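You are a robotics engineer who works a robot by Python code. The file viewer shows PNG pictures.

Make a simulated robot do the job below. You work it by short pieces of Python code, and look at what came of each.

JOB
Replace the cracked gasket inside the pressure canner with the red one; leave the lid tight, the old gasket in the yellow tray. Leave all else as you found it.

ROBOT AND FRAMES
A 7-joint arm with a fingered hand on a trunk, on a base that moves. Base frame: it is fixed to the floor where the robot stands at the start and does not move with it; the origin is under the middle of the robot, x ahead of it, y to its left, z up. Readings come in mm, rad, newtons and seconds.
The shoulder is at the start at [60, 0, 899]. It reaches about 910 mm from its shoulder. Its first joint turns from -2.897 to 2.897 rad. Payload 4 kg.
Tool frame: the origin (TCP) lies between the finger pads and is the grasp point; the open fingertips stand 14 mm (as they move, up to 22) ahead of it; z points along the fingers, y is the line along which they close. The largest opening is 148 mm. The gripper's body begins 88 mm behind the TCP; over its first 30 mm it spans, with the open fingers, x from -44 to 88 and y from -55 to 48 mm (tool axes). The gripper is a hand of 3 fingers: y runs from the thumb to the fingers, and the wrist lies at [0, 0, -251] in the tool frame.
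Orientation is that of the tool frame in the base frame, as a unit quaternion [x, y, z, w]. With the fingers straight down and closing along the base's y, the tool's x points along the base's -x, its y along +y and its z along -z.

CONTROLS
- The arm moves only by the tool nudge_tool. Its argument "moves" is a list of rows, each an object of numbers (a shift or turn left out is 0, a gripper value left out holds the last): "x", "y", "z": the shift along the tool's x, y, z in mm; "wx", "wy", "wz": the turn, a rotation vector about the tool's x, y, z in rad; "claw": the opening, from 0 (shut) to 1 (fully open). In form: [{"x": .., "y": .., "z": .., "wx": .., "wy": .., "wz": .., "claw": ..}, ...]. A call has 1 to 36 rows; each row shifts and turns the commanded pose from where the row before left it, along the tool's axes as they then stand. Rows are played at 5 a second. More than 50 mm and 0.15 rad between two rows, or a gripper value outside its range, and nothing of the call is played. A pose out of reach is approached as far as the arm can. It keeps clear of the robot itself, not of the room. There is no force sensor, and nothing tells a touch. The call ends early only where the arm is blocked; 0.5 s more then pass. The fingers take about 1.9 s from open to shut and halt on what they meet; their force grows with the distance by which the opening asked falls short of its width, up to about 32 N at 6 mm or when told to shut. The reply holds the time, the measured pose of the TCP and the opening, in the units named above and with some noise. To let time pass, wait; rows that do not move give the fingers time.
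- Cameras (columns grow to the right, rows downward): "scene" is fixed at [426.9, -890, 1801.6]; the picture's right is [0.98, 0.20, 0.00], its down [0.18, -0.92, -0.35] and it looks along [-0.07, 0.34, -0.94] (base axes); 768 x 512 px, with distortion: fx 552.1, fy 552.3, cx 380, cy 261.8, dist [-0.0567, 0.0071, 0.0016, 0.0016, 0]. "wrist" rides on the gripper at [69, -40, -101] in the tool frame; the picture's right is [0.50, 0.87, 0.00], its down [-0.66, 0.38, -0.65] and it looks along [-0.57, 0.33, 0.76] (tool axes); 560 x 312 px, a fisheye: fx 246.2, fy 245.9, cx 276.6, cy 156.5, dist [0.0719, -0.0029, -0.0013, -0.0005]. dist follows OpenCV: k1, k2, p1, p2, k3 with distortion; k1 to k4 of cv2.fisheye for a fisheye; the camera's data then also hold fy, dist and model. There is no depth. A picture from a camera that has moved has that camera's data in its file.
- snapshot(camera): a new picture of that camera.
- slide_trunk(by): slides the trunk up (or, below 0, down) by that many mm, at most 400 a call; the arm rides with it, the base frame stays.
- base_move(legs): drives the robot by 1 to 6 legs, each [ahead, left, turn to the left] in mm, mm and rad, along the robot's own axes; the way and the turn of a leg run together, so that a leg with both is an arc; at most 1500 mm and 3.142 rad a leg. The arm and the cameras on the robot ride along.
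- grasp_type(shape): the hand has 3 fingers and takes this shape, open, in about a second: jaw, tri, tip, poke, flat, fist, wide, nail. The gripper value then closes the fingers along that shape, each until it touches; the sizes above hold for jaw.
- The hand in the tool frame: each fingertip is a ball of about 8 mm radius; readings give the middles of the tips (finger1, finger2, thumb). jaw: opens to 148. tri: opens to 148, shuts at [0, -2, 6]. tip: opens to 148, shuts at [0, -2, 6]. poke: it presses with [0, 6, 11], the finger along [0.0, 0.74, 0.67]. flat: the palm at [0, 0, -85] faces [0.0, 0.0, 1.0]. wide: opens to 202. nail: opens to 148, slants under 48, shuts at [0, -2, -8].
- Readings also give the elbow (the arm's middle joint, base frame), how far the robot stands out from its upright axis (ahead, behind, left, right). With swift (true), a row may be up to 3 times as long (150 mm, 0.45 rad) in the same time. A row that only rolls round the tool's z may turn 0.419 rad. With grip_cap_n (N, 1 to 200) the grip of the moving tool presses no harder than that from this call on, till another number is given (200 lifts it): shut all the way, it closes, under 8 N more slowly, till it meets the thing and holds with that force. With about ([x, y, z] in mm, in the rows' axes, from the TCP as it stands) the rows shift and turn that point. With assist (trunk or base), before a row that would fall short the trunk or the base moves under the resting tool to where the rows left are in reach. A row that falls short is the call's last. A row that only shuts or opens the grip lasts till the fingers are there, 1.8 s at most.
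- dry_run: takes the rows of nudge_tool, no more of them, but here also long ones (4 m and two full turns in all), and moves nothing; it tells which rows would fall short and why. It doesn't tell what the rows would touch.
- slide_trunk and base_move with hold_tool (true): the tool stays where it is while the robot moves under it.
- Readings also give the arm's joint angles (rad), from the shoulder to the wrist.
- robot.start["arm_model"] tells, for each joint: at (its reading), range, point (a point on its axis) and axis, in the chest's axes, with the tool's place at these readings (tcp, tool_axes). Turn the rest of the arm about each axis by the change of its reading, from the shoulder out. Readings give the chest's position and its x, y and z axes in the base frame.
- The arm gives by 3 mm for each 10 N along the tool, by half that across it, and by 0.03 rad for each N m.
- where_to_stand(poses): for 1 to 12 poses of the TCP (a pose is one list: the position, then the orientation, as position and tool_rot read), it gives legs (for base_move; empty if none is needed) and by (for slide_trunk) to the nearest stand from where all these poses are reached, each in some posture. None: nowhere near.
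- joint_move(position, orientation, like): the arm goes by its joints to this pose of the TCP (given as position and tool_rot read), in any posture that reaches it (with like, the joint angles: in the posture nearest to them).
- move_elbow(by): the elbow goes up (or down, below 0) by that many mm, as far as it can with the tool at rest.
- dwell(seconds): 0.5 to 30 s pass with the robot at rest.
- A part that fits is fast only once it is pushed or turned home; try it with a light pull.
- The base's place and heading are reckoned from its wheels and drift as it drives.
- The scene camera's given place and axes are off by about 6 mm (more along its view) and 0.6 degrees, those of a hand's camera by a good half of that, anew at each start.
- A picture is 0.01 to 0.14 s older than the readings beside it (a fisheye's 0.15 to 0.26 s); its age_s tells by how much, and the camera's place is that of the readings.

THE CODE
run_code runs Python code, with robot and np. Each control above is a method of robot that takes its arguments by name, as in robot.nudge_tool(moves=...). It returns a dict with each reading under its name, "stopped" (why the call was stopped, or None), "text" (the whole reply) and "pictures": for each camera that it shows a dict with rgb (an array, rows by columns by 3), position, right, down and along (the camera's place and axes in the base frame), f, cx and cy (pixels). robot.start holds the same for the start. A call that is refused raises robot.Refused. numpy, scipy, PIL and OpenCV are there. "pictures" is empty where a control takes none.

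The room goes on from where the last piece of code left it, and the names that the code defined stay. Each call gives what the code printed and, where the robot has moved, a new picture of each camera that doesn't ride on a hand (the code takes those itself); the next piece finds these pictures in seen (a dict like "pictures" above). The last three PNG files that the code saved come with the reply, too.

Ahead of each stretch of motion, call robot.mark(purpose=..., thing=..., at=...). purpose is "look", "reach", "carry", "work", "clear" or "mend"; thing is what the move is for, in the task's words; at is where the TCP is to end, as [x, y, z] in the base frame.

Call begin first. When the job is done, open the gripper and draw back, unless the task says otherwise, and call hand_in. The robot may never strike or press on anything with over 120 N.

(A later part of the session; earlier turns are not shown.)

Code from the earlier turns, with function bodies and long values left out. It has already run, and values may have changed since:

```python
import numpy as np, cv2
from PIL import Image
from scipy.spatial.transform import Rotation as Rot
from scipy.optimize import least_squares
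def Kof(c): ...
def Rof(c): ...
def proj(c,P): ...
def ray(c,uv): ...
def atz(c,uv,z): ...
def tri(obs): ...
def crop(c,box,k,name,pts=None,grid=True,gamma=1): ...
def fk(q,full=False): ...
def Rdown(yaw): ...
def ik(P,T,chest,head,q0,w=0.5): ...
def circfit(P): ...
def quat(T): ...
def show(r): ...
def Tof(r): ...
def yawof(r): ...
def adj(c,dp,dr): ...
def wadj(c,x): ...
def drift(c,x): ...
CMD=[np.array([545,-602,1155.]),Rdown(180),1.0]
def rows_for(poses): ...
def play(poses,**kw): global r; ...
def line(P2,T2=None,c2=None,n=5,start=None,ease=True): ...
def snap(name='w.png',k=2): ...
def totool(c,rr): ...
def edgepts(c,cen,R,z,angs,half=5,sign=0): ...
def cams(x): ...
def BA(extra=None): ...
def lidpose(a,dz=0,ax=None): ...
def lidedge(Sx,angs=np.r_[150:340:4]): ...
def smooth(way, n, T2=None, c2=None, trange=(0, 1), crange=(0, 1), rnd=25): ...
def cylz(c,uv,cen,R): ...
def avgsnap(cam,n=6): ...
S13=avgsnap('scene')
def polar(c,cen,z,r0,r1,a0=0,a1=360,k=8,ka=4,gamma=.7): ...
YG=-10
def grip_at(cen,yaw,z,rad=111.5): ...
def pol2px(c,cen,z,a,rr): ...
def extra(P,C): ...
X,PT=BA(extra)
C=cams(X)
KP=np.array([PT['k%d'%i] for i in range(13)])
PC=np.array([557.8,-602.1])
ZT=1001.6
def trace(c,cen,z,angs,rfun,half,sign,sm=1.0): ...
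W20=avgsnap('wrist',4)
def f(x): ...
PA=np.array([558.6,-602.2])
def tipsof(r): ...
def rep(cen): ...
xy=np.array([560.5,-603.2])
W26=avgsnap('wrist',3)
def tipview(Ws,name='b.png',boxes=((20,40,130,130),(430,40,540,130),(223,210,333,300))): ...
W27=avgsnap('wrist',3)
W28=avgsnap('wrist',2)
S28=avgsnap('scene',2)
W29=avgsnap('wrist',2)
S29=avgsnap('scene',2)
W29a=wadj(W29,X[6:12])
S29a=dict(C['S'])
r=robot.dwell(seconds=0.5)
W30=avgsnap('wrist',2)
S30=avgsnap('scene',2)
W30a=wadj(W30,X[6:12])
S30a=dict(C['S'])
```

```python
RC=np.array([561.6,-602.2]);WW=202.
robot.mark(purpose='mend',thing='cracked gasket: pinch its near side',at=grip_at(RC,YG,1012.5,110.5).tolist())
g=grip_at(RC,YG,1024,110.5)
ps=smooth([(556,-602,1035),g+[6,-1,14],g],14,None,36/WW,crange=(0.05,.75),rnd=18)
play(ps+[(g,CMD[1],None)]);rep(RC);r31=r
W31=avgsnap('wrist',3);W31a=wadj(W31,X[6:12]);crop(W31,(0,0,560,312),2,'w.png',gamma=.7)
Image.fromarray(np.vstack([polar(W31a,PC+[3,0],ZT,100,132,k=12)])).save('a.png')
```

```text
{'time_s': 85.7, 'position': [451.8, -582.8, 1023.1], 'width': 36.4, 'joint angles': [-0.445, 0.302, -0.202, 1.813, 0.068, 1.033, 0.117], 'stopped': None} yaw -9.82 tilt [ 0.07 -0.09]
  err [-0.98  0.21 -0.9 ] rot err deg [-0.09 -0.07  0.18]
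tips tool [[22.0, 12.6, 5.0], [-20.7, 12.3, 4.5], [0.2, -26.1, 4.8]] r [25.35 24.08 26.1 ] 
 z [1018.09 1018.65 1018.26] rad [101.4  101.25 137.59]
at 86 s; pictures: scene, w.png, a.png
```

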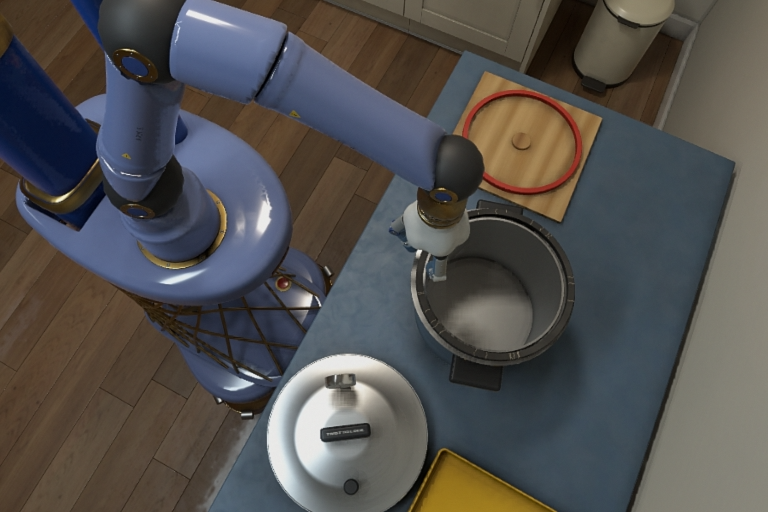

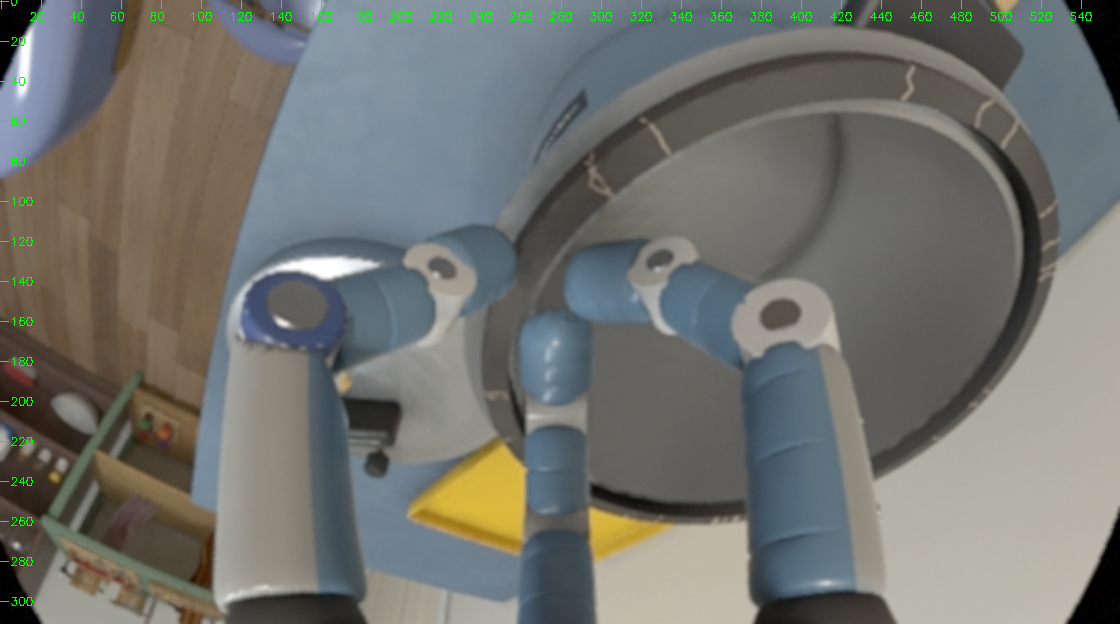

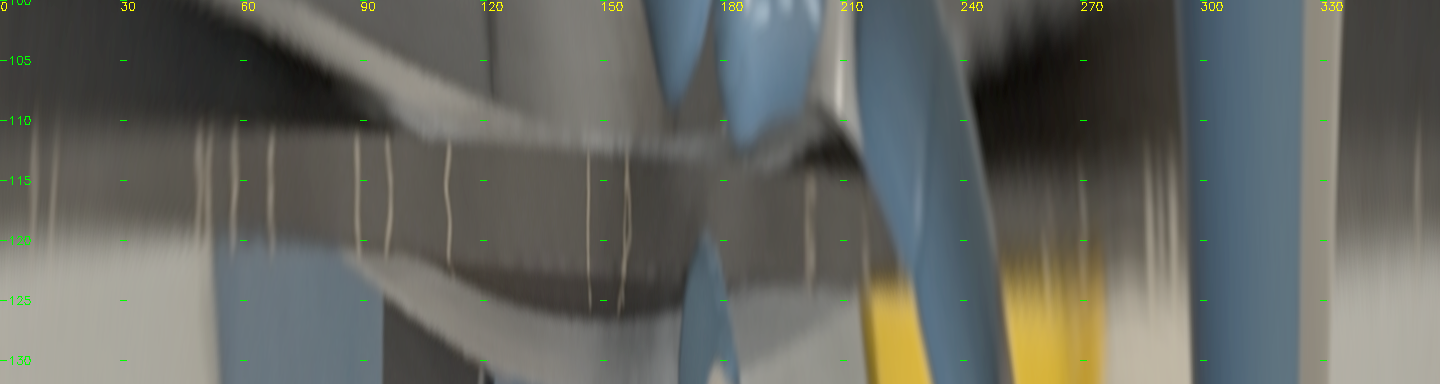

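```python
RC=np.array([560.3,-602.2]);g=grip_at(RC,YG,1012.8,110.8)
play([(g+[0,0,7],CMD[1],None),(g+[0,0,2.5],CMD[1],None),(g,CMD[1],None),(g,CMD[1],0.0)],grip_cap_n=9);rep(RC);r32=r
if r['width']>4.5:
    ydir=CMD[1][:,1]
    robot.mark(purpose='mend',thing='cracked gasket: slide its near side over the mouth',at=(g+41*ydir).tolist())
    play([(g+ydir*d+[0,0,h],CMD[1],None) for d,h in ((0,1.5),(3,2),(9,2),(17,2),(25,2),(33,2),(39,1.5),(41,1),(41,1))]);rep(RC)
r33=r
W33=avgsnap('wrist',3);W33a=wadj(W33,X[6:12]);crop(W33,(0,0,560,312),2,'w.png',gamma=.7)
S33=avgsnap('scene',2);crop(S33,(400,185,620,395),5,'a.png',gamma=.7)
```

```text
{'time_s': 88.1, 'position': [450.5, -583.6, 1013.5], 'width': 6.6, 'joint angles': [-0.443, 0.309, -0.201, 1.838, 0.07, 1.0, 0.115], 'stopped': None} yaw -9.82 tilt [ 0.15 -0.18]
  err [-0.68 -0.64  0.7 ] rot err deg [-0.18 -0.15  0.18]
tips tool [[8.1, 4.8, 5.7], [-8.9, 6.5, 7.2], [0.0, -15.6, 7.7]] r [ 9.42 11.02 15.6 ] 
 z [1007.79 1006.34 1005.75] rad [106.82 105.25 126.94]
{'time_s': 90.2, 'position': [484.4, -586.1, 1019.0], 'width': 7.6, 'joint angles': [-0.41, 0.417, -0.194, 1.662, 0.091, 1.098, 0.089], 'stopped': None} yaw -9.65 tilt [-1.28  0.27]
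  err [-7.16  3.98  5.2 ] rot err deg [0.27 1.28 0.34]
tips tool [[4.5, -2.1, 3.8], [-6.2, -1.0, 4.5], [0.5, -23.4, 8.9]] r [ 4.97  6.28 23.41] 
 z [1015.25 1014.52 1010.64] rad [ 80.08  78.69 101.19]
at 91 s; pictures: scene, w.png, a.png
```

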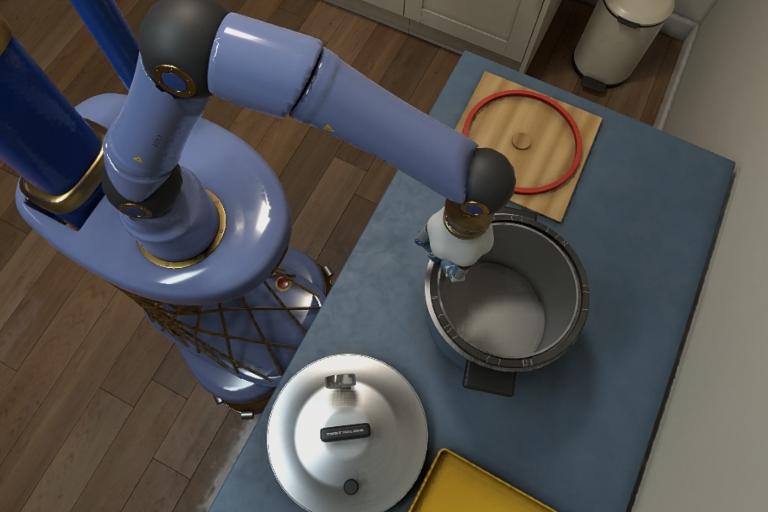

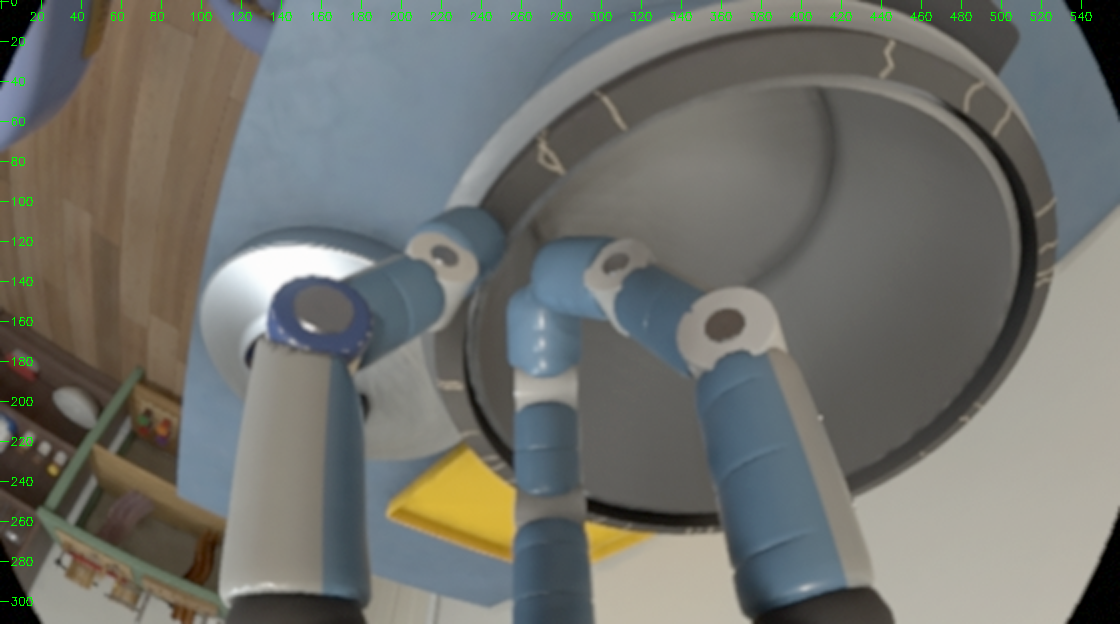

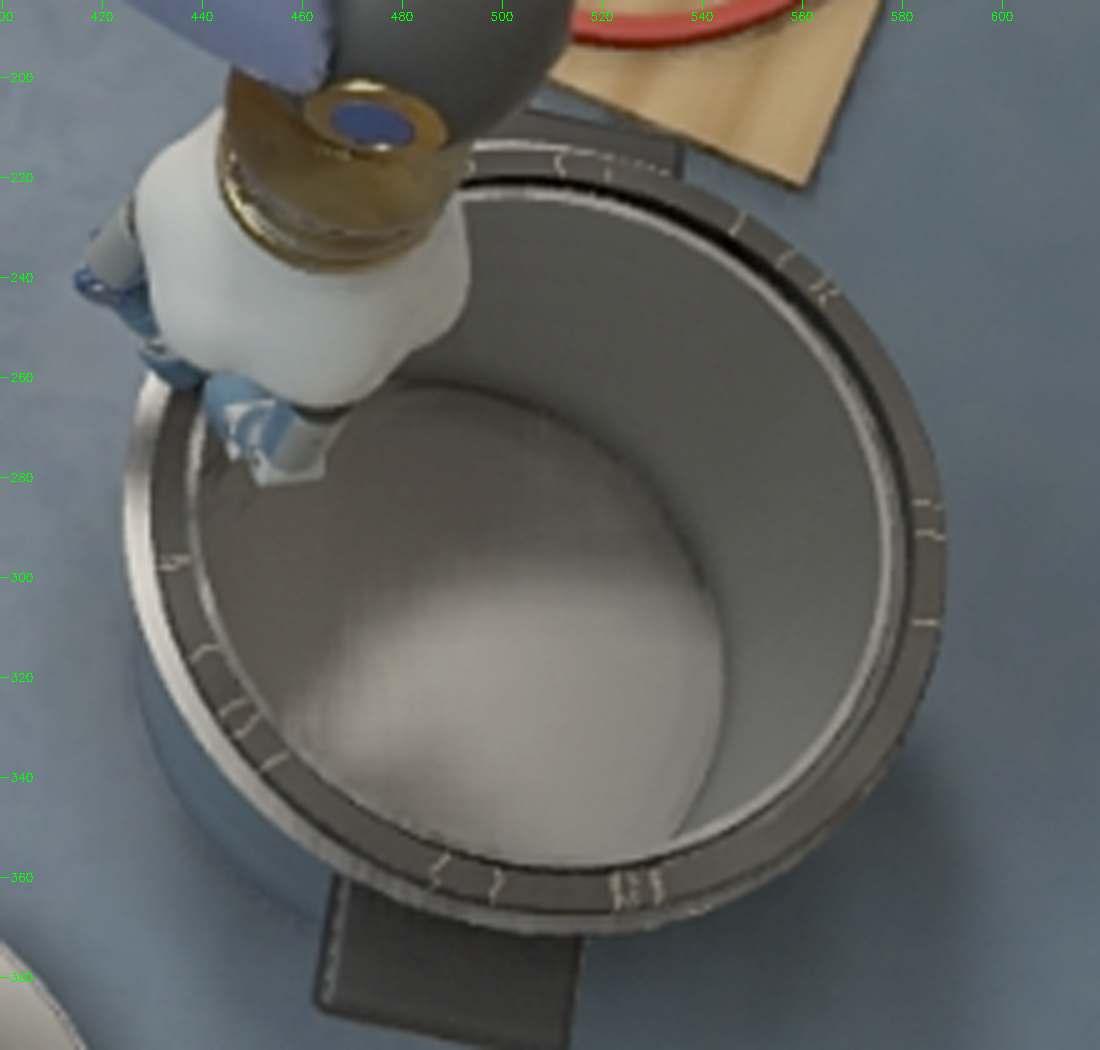

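```python
P0=CMD[0].copy();ydir=CMD[1][:,1]
robot.mark(purpose='mend',thing='pressure canner: take the push off',at=(P0-20*ydir+[0,0,12]).tolist())
play([(P0-ydir*d+[0,0,h],CMD[1],c_) for d,h,c_ in ((3,0.5,None),(7,1,None),(11,1.5,None),(15,2,None),(18,4,0.1),(20,9,0.18),(20,12,0.18),(20,12,None))]);rep(RC);r34=r
W34=avgsnap('wrist',3);W34a=wadj(W34,X[6:12]);crop(W34,(0,0,560,312),2,'w.png',gamma=.7)
S34=avgsnap('scene',4);crop(S34,(400,185,620,400),5,'a.png',gamma=.7)
```

```text
{'time_s': 92.5, 'position': [471.1, -586.0, 1025.8], 'width': 36.4, 'joint angles': [-0.428, 0.347, -0.195, 1.738, 0.075, 1.061, 0.108], 'stopped': None} yaw -9.82 tilt [ 0.15 -0.18]
  err [-0.76  0.61  0.  ] rot err deg [-0.18 -0.15  0.18]
tips tool [[21.1, 13.0, 5.6], [-24.1, 13.6, 6.2], [-1.1, -25.7, 6.4]] r [24.78 27.67 25.72] 
 z [1020.19 1019.7  1019.32] rad [ 80.65  80.5  116.34]
at 93 s; pictures: scene, w.png, a.png
```

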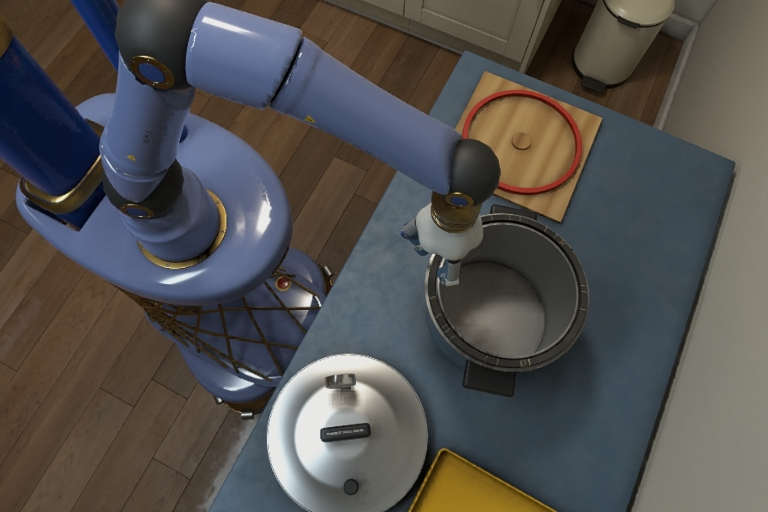

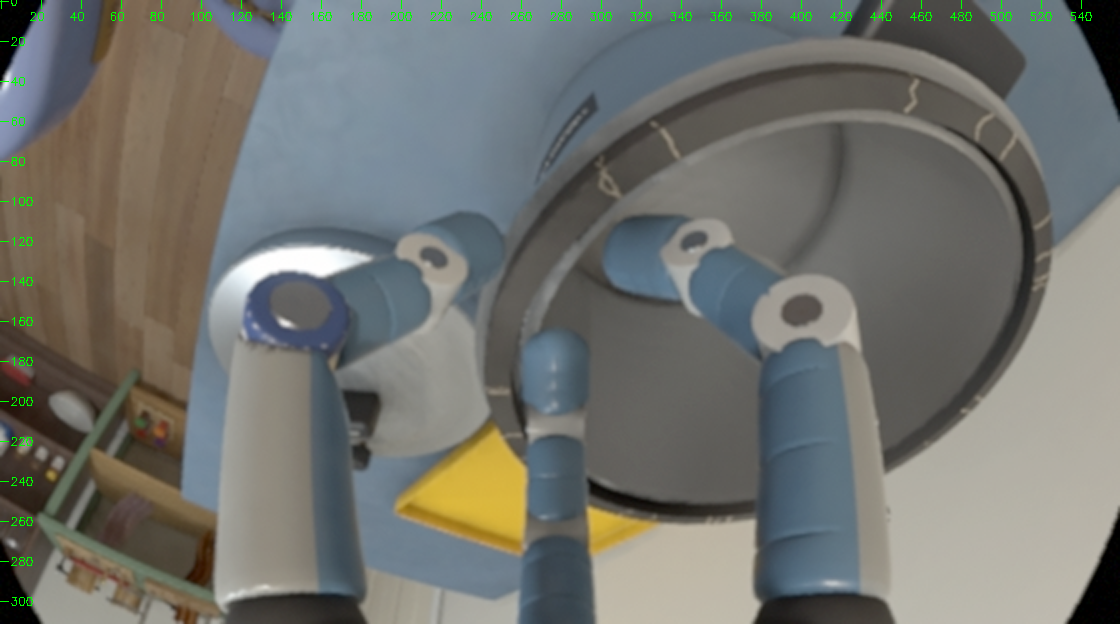

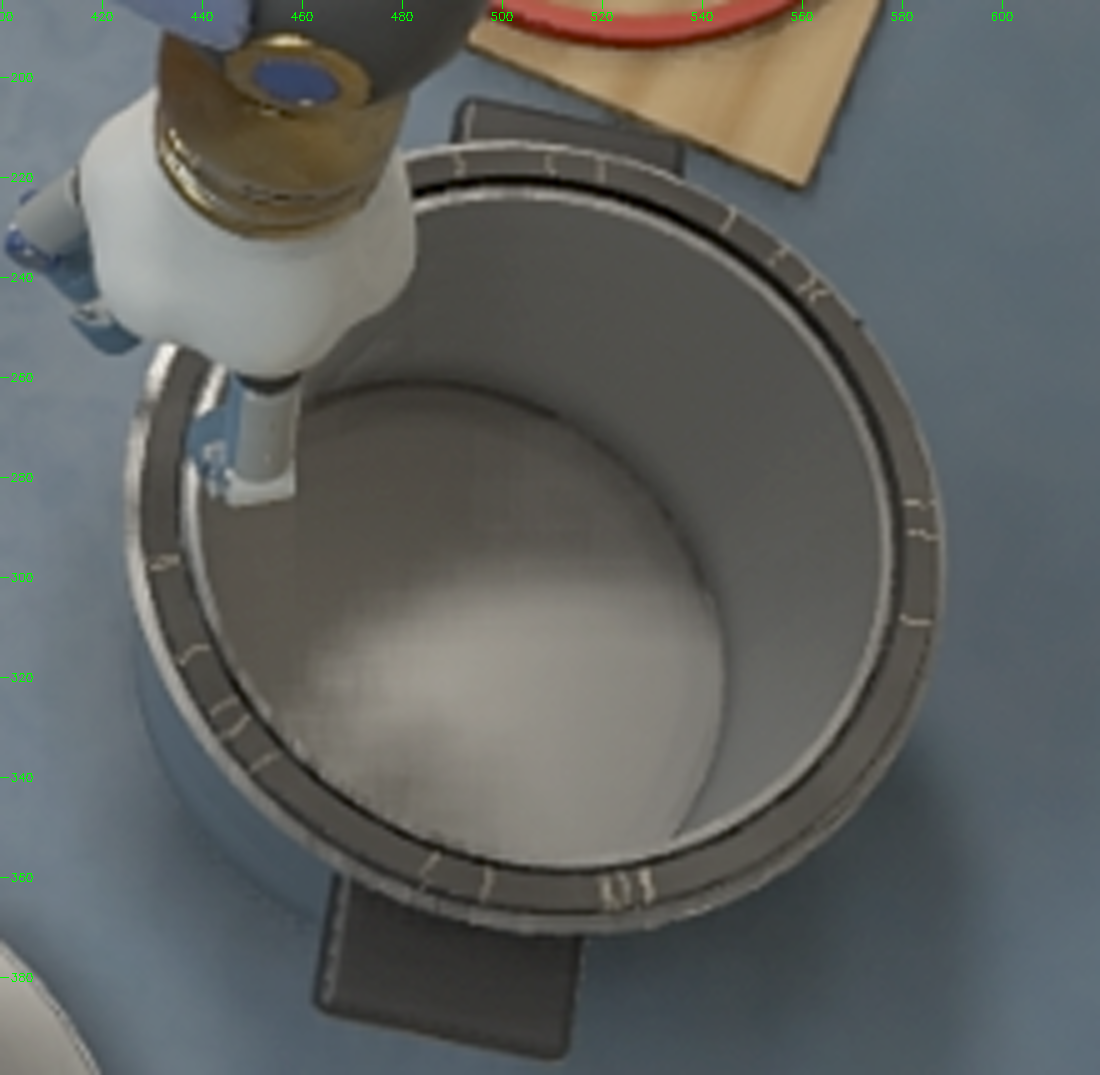

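```python
S34a=dict(C['S']);S34a['rgb']=S34['rgb'];S13a=dict(C['S']);S13a['rgb']=S13['rgb']
def rimfit(Sa,cen0,z=995.5):
    e=trace(Sa,cen0,z,np.r_[-40:100:4,195:232:4],lambda a:106,3,1)
    e2=trace(Sa,cen0,z,np.r_[185:245:4,285:330:4],lambda a:128,3,-1)
    P=atz(Sa,e,z);P2=atz(Sa,e2,z)
    o=least_squares(lambda x:np.r_[np.hypot(*(P[:,:2]-x[:2]).T)-x[2],np.hypot(*(P2[:,:2]-x[:2]).T)-x[3]],[*cen0,106,128],loss='soft_l1',f_scale=.3);return o.x,np.std(o.fun)
a0=rimfit(S13a,PC);a1=rimfit(S34a,PC+[21,-3]);a1=rimfit(S34a,a1[0][:2]);print(a0,a1,a1[0][:2]-a0[0][:2])
DP=a1[0][:2]-a0[0][:2];PC2=PC+DP;PA2=PA+DP;print(PC2,PA2)
print(atz(S13a,[(449,381),(499,390)],950),atz(S34a,[(462.5,386),(512.5,396.3)],950))
Image.fromarray(np.vstack([polar(W34a,PC2,ZT,100,132,k=12),polar(W34a,PC2,995.5,100,132,k=12)])).save('a.png')
def enh(c,box,k,name,lo,hi):
    x0,y0,x1,y1=box;a=cv2.resize(c['rgb'][y0:y1,x0:x1].astype(np.float32),None,fx=k,fy=k,interpolation=cv2.INTER_CUBIC);Image.fromarray(np.clip((a-lo)/(hi-lo)*255,0,255).astype(np.uint8)).save(name)
enh(W20,(240,10,480,130),6,'b.png',20,150)
enh(W28,(40,0,160,220),6,'c.png',10,150)
```

```text
(array([ 558.37, -602.53,  105.87,  128.67]), np.float64(0.30453158607873476)) (array([ 581.54, -607.22,  105.97,  128.65]), np.float64(0.4339081936342868)) [23.17 -4.69]
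[ 580.97 -606.79] [ 581.77 -606.89]
[[ 519.2  -758.95  950.  ]
 [ 596.68 -757.77  950.  ]] [[ 540.73 -762.48  950.  ]
 [ 618.24 -763.27  950.  ]]
at 93 s; pictures: a.png, b.png, c.png
```

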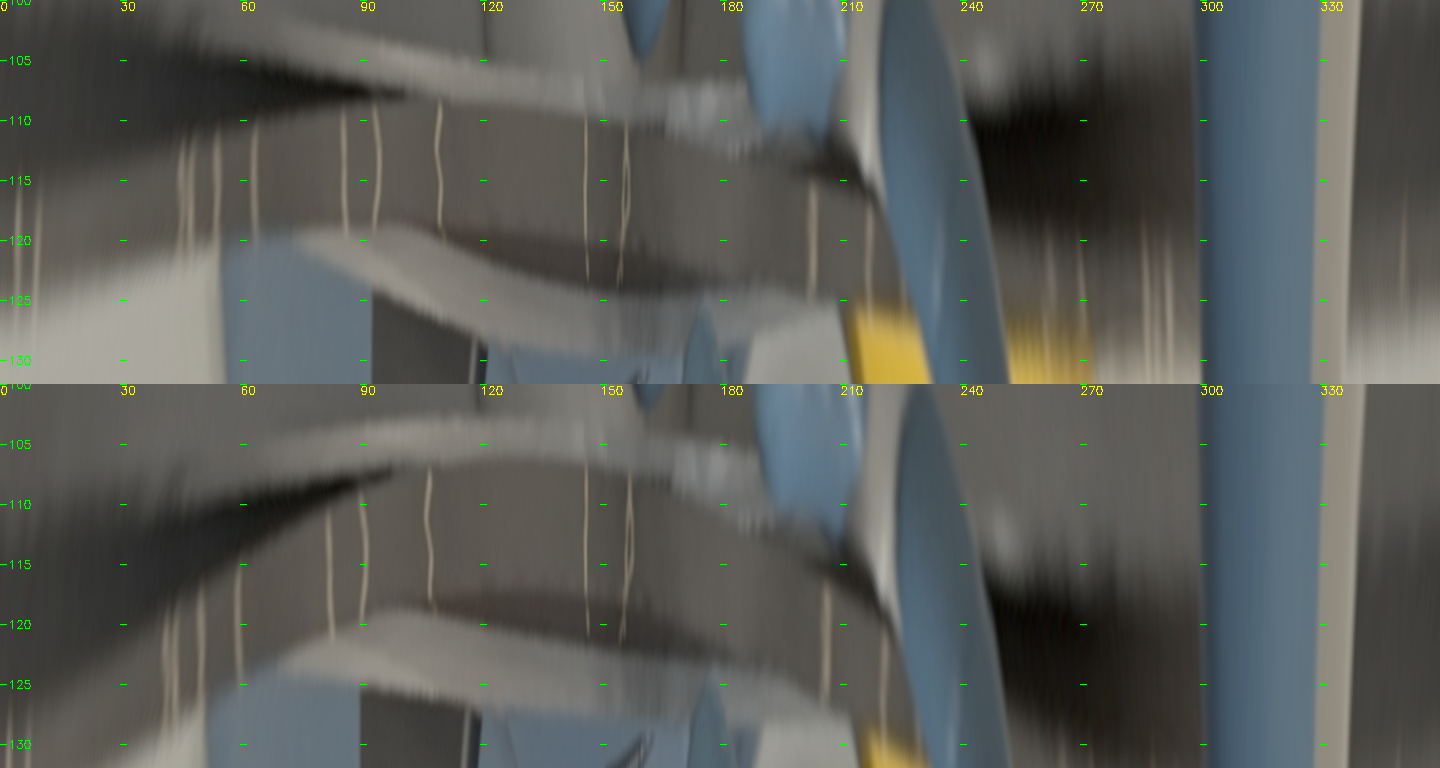

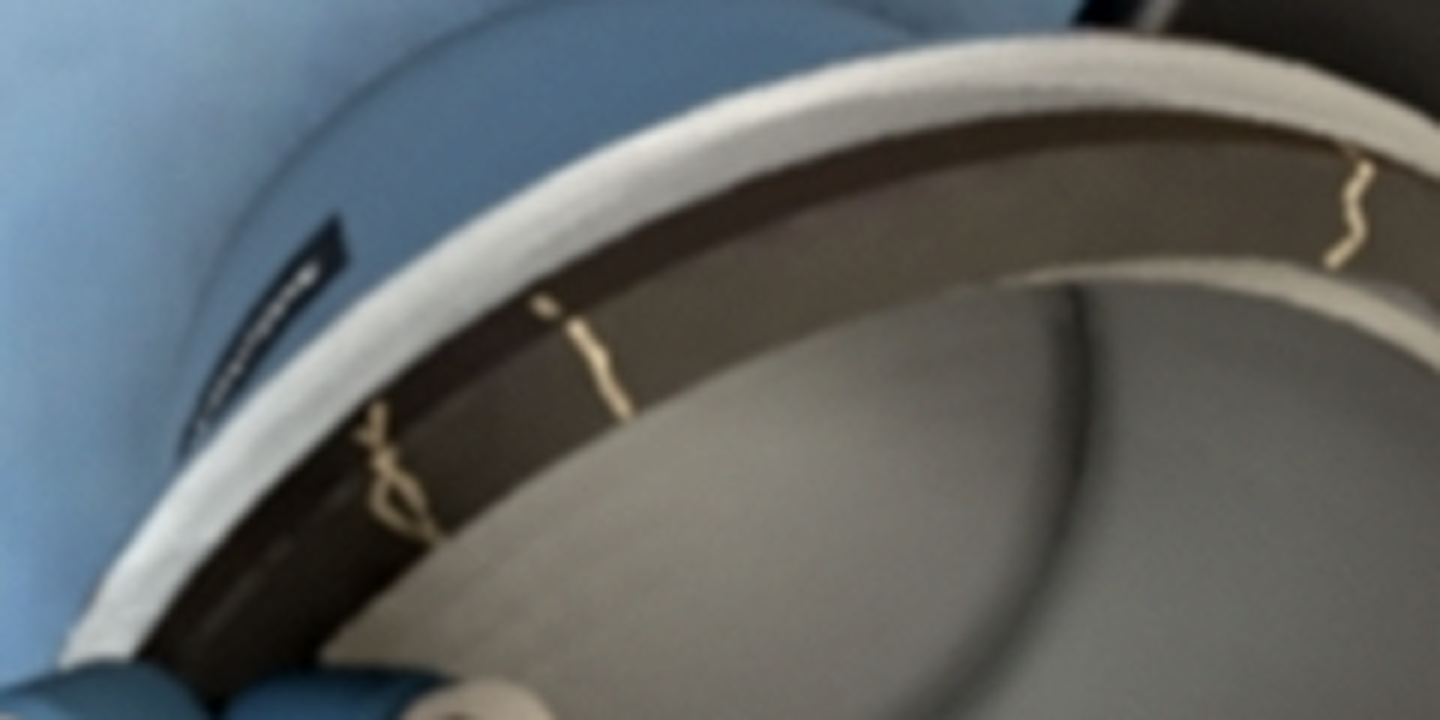

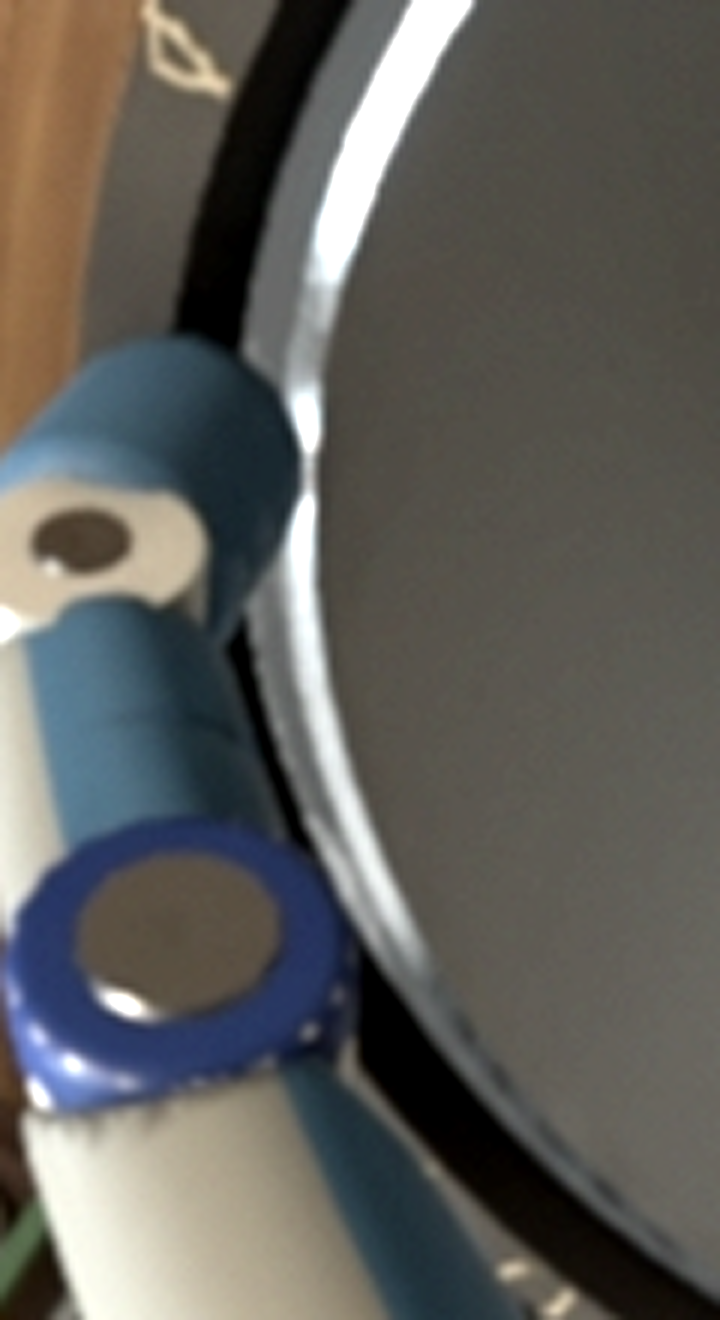

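```python
g=grip_at(PC2,YG,1011.7,111)
robot.mark(purpose='mend',thing='cracked gasket: lift its near side over the lip',at=(g+[0,0,15]).tolist())
play([(g+[0,0,9],CMD[1],None),(g+[0,0,3.5],CMD[1],None),(g,CMD[1],None),(g,CMD[1],0.0)],grip_cap_n=14);rep(PC2);r35=r
play([(g+[0,0,h],CMD[1],None) for h in (2,5,9,13,15,15)]);rep(PC2);r36=r
W36=avgsnap('wrist',2);W36a=wadj(W36,X[6:12]);crop(W36,(0,0,560,312),2,'w.png',gamma=.7)
S36=avgsnap('scene',2);S36a=dict(C['S']);S36a['rgb']=S36['rgb'];crop(S36,(400,185,620,400),5,'a.png',gamma=.7)
Image.fromarray(np.vstack([polar(W36a,PC2,ZT+6,100,132,k=12),polar(S36a,PC2,ZT+6,100,132,k=12)])).save('b.png')
```

```text
{'time_s': 94.9, 'position': [472.1, -587.9, 1013.5], 'width': 9.6, 'joint angles': [-0.421, 0.365, -0.194, 1.758, 0.079, 1.026, 0.099], 'stopped': None} yaw -9.98 tilt [ 0.07 -0.09]
  err [ 0.44 -0.38  1.8 ] rot err deg [-0.09 -0.07  0.02]
tips tool [[8.6, 6.3, 6.0], [-8.3, 6.1, 5.7], [0.4, -16.0, 6.2]] r [10.66 10.3  16.  ] 
 z [1007.5  1007.82 1007.27] rad [104.52 104.74 126.49]
{'time_s': 96.6, 'position': [471.9, -587.5, 1026.0], 'width': 6.4, 'joint angles': [-0.424, 0.349, -0.194, 1.735, 0.073, 1.063, 0.105], 'stopped': None} yaw -9.82 tilt [ 0.15 -0.18]
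  err [ 0.24  0.02 -0.7 ] rot err deg [-0.18 -0.15  0.18]
tips tool [[4.9, 3.2, 4.8], [-6.0, 2.5, 5.2], [0.5, -9.4, 4.0]] r [5.85 6.5  9.41] 
 z [1021.2  1020.82 1021.97] rad [107.68 108.39 120.15]
at 97 s; pictures: scene, w.png, a.png, b.png
```

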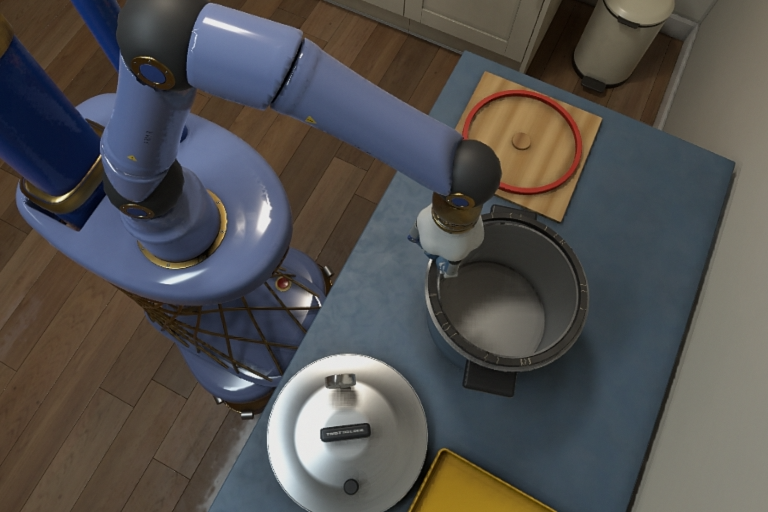

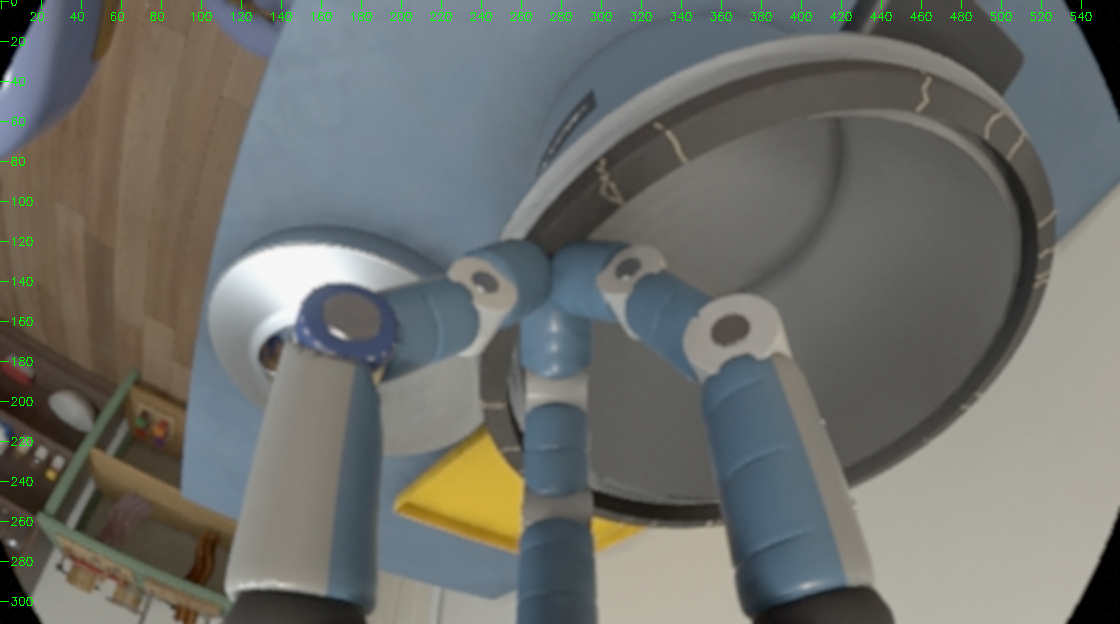

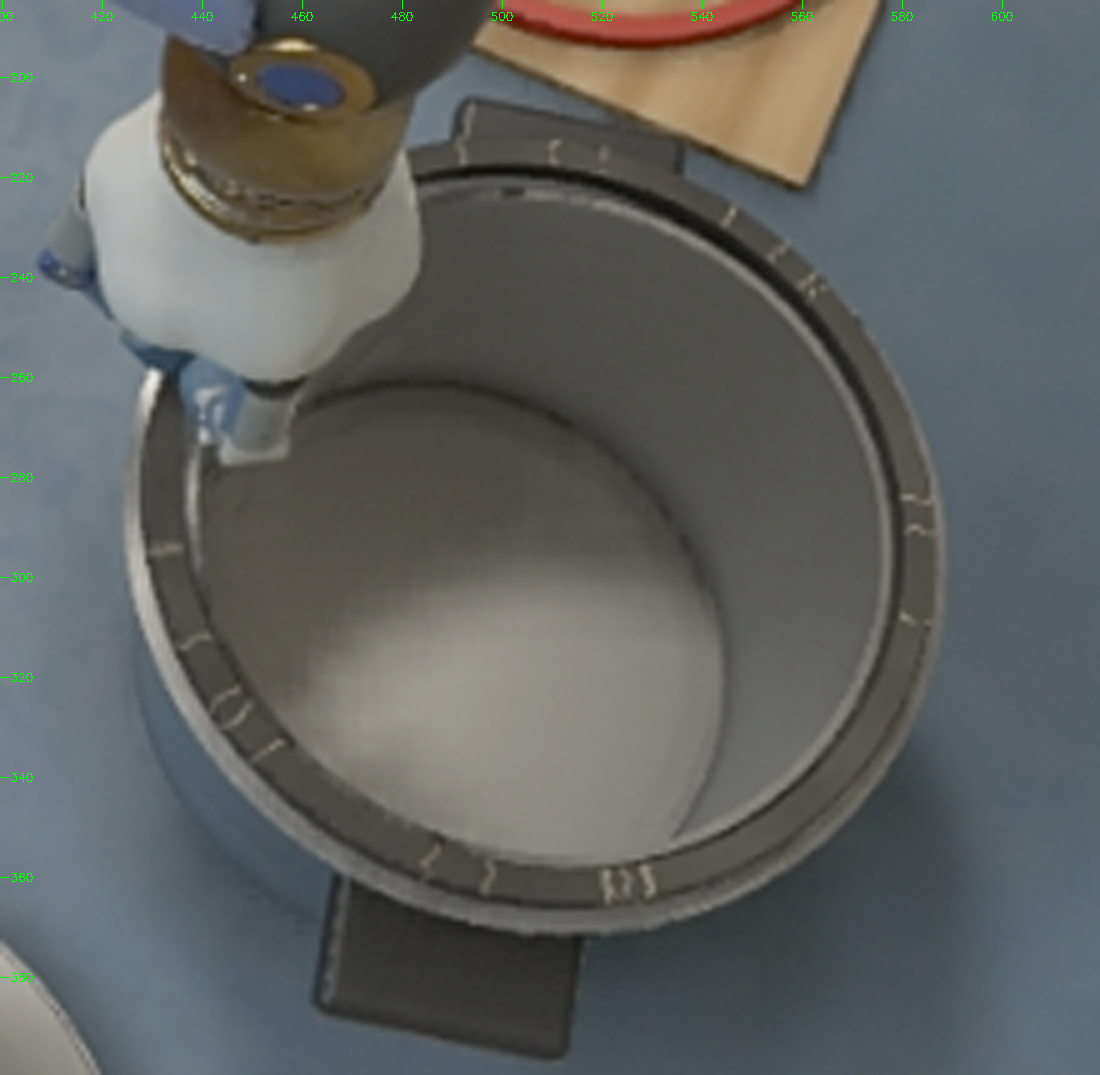

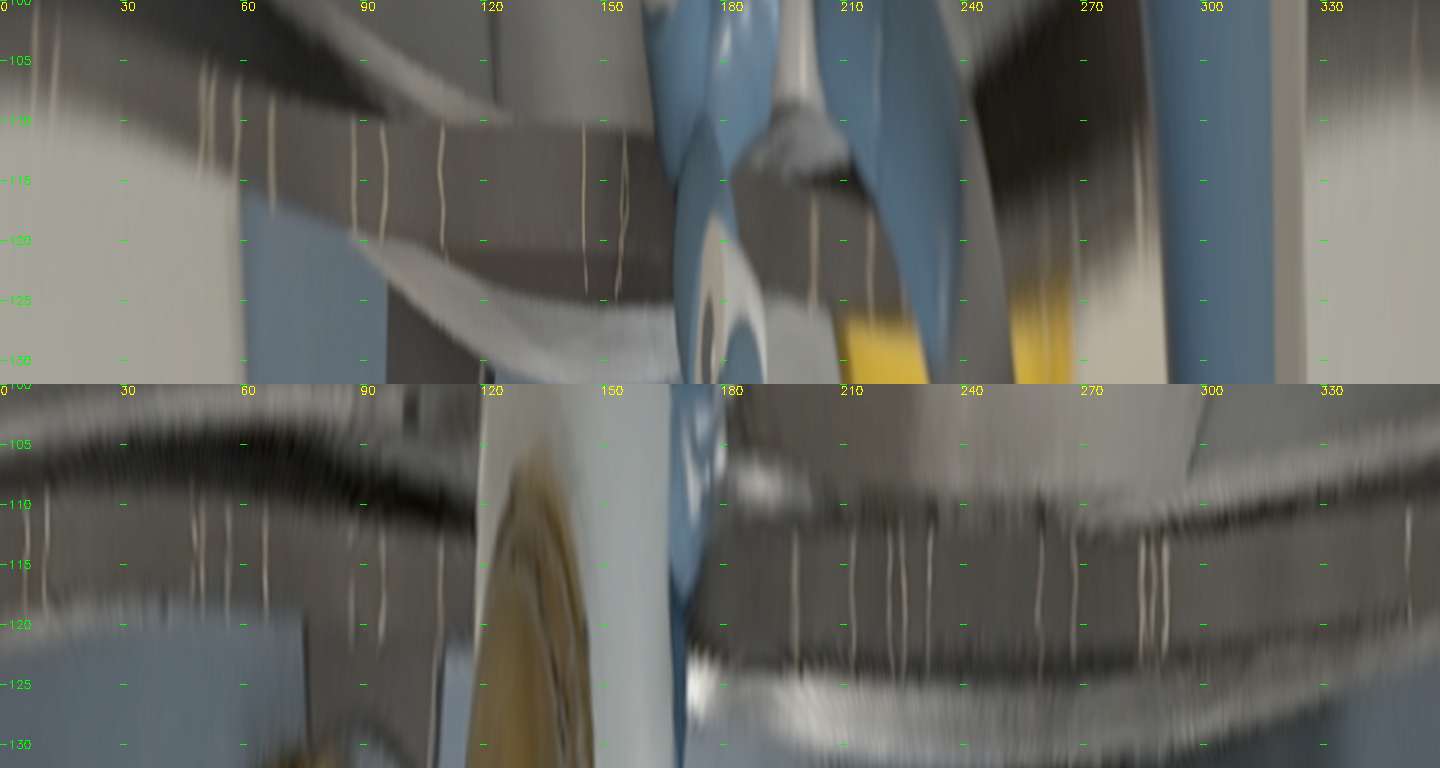

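```python
g15=CMD[0].copy();ydir=CMD[1][:,1]
robot.mark(purpose='mend',thing='cracked gasket: slide its near side over the mouth',at=(g15+34*ydir).tolist())
play([(g15+ydir*d+[0,0,h],CMD[1],None) for d,h in ((2,1),(6,2),(10,2))])
e=np.array(r['position'])-CMD[0]
if np.linalg.norm(e[:2])<2.5:
    play([(g15+ydir*d+[0,0,h],CMD[1],None) for d,h in ((13,2),(19,2),(26,2),(32,1.5),(34,1),(34,1))])
rep(PC2);r37=r
W37=avgsnap('wrist',2);W37a=wadj(W37,X[6:12]);crop(W37,(0,0,560,312),2,'w.png',gamma=.7)
S37=avgsnap('scene',2);S37a=dict(C['S']);S37a['rgb']=S37['rgb'];crop(S37,(400,185,630,400),5,'a.png',gamma=.7)
```

```text
{'time_s': 97.6, 'position': [481.5, -587.5, 1027.7], 'width': 5.8, 'joint angles': [-0.449, 0.379, -0.234, 1.689, 0.096, 1.086, 0.086], 'stopped': None} yaw -9.66 tilt [-0.18 -0.15]
  err [-0.    1.75 -1.  ] rot err deg [-0.15  0.18  0.34]
{'time_s': 99.0, 'position': [504.5, -593.3, 1025.7], 'width': 5.8, 'joint angles': [-0.426, 0.445, -0.23, 1.59, 0.108, 1.119, 0.072], 'stopped': None} yaw -9.98 tilt [0. 0.]
  err [-0.64  0.12 -2.  ] rot err deg [0.   0.   0.02]
tips tool [[4.9, 3.2, 4.8], [-6.0, 2.5, 5.2], [0.5, -9.4, 4.0]] r [5.85 6.5  9.41] 
 z [1020.9 1020.5 1021.7] rad [74.61 75.39 87.05]
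at 99 s; pictures: scene, w.png, a.png
```

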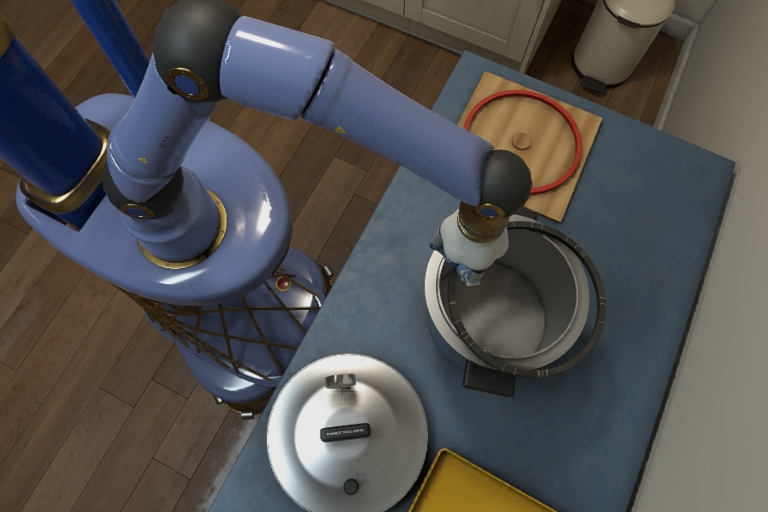

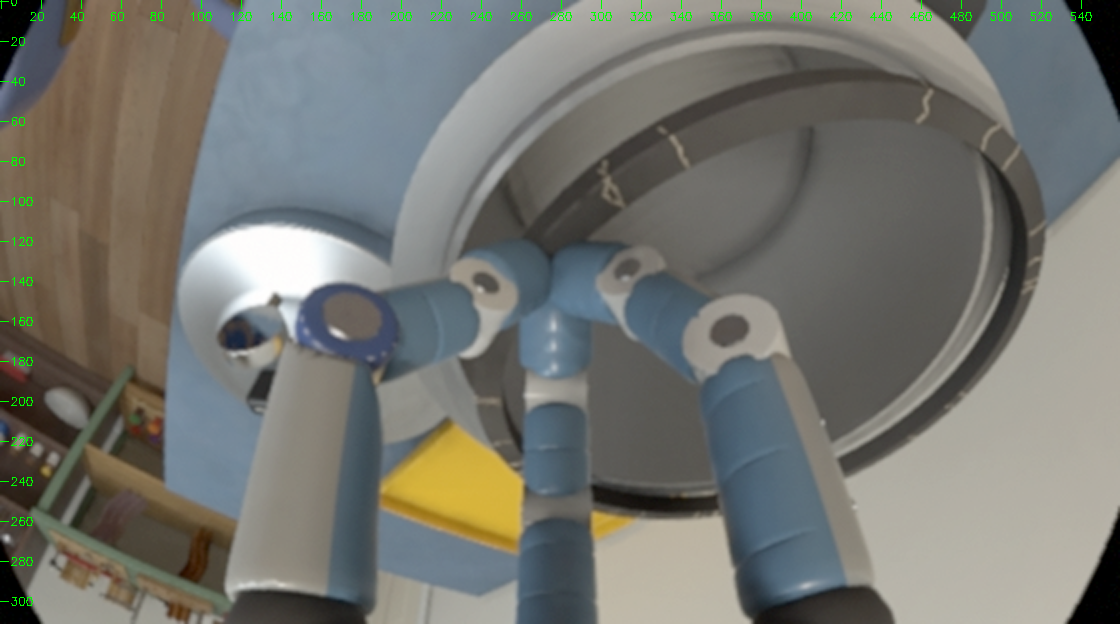

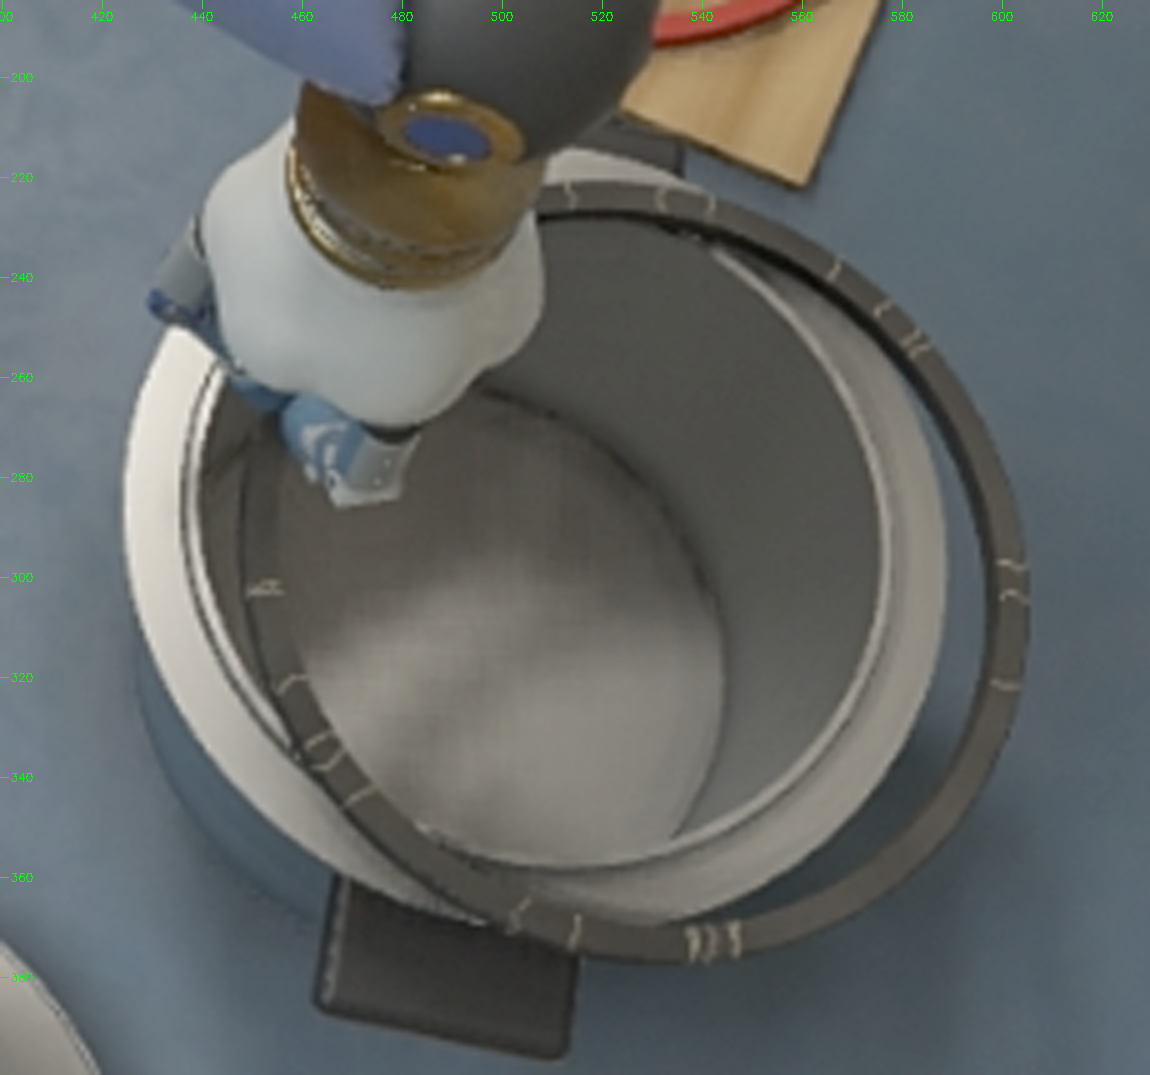

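```python
crop(W37,(230,10,540,270),4,'a.png',gamma=.65)
# crack model in ring frame
KL=KP-np.r_[circfit(KP)[0],KP[:,2].mean()];KL[:,2]=0
def ringfit(obs,x0):
    def f(x):
        Q=Rot.from_rotvec(x[3:]).apply(KL)+x[:3]
        return np.concatenate([proj(c,Q[i])[0]-uv for c,d in obs for i,uv in d.items()])
    o=least_squares(f,x0,x_scale=[1,1,1,.01,.01,.01],loss='soft_l1');return o.x,np.sqrt(np.mean(o.fun**2))
def fromcrop(d,box,k): return {i:(box[0]+x/k-.5,box[1]+y/k-.5) for i,(x,y) in d.items()}
os_=fromcrop({0:(1012,565),1:(1013,597),2:(884,307),3:(836,269),4:(710,204),5:(662,197),6:(572,194),9:(266,589),10:(521,913),11:(576,931),12:(735,938)},(400,185),5)
os_[0],os_[1]=os_[1],os_[0]
ow={8:(305.5,92),7:(338.5,73.5),6:(462,52),5:(494.5,68),4:(505,77.5),9:(243.5,200)}
x,rms=ringfit([(S37a,os_),(W37a,ow)],np.r_[PC2+[33,-6],1007,0,0,0]);print(x[:3],np.degrees(x[3:]),rms)
for a in (170,80,350,260):
    v=117*np.array([np.cos(np.radians(a)),np.sin(np.radians(a)),0]);print(a,Rot.from_rotvec(x[3:]).apply(v)+x[:3])
Image.fromarray(np.vstack([polar(W37a,PC2,994,100,134,k=12),polar(S37a,PC2,994,100,134,k=12)])).save('b.png')
```

```text
[ 610.48 -617.99 1006.8 ] [ 0.64  3.53 -2.1 ] 0.7072838439630792
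170 [ 496.31 -593.51 1014.13]
80 [ 635.01 -503.59 1006.7 ]
350 [ 724.66 -642.47  999.48]
260 [ 585.96 -732.39 1006.9 ]
at 99 s; pictures: a.png, b.png
```

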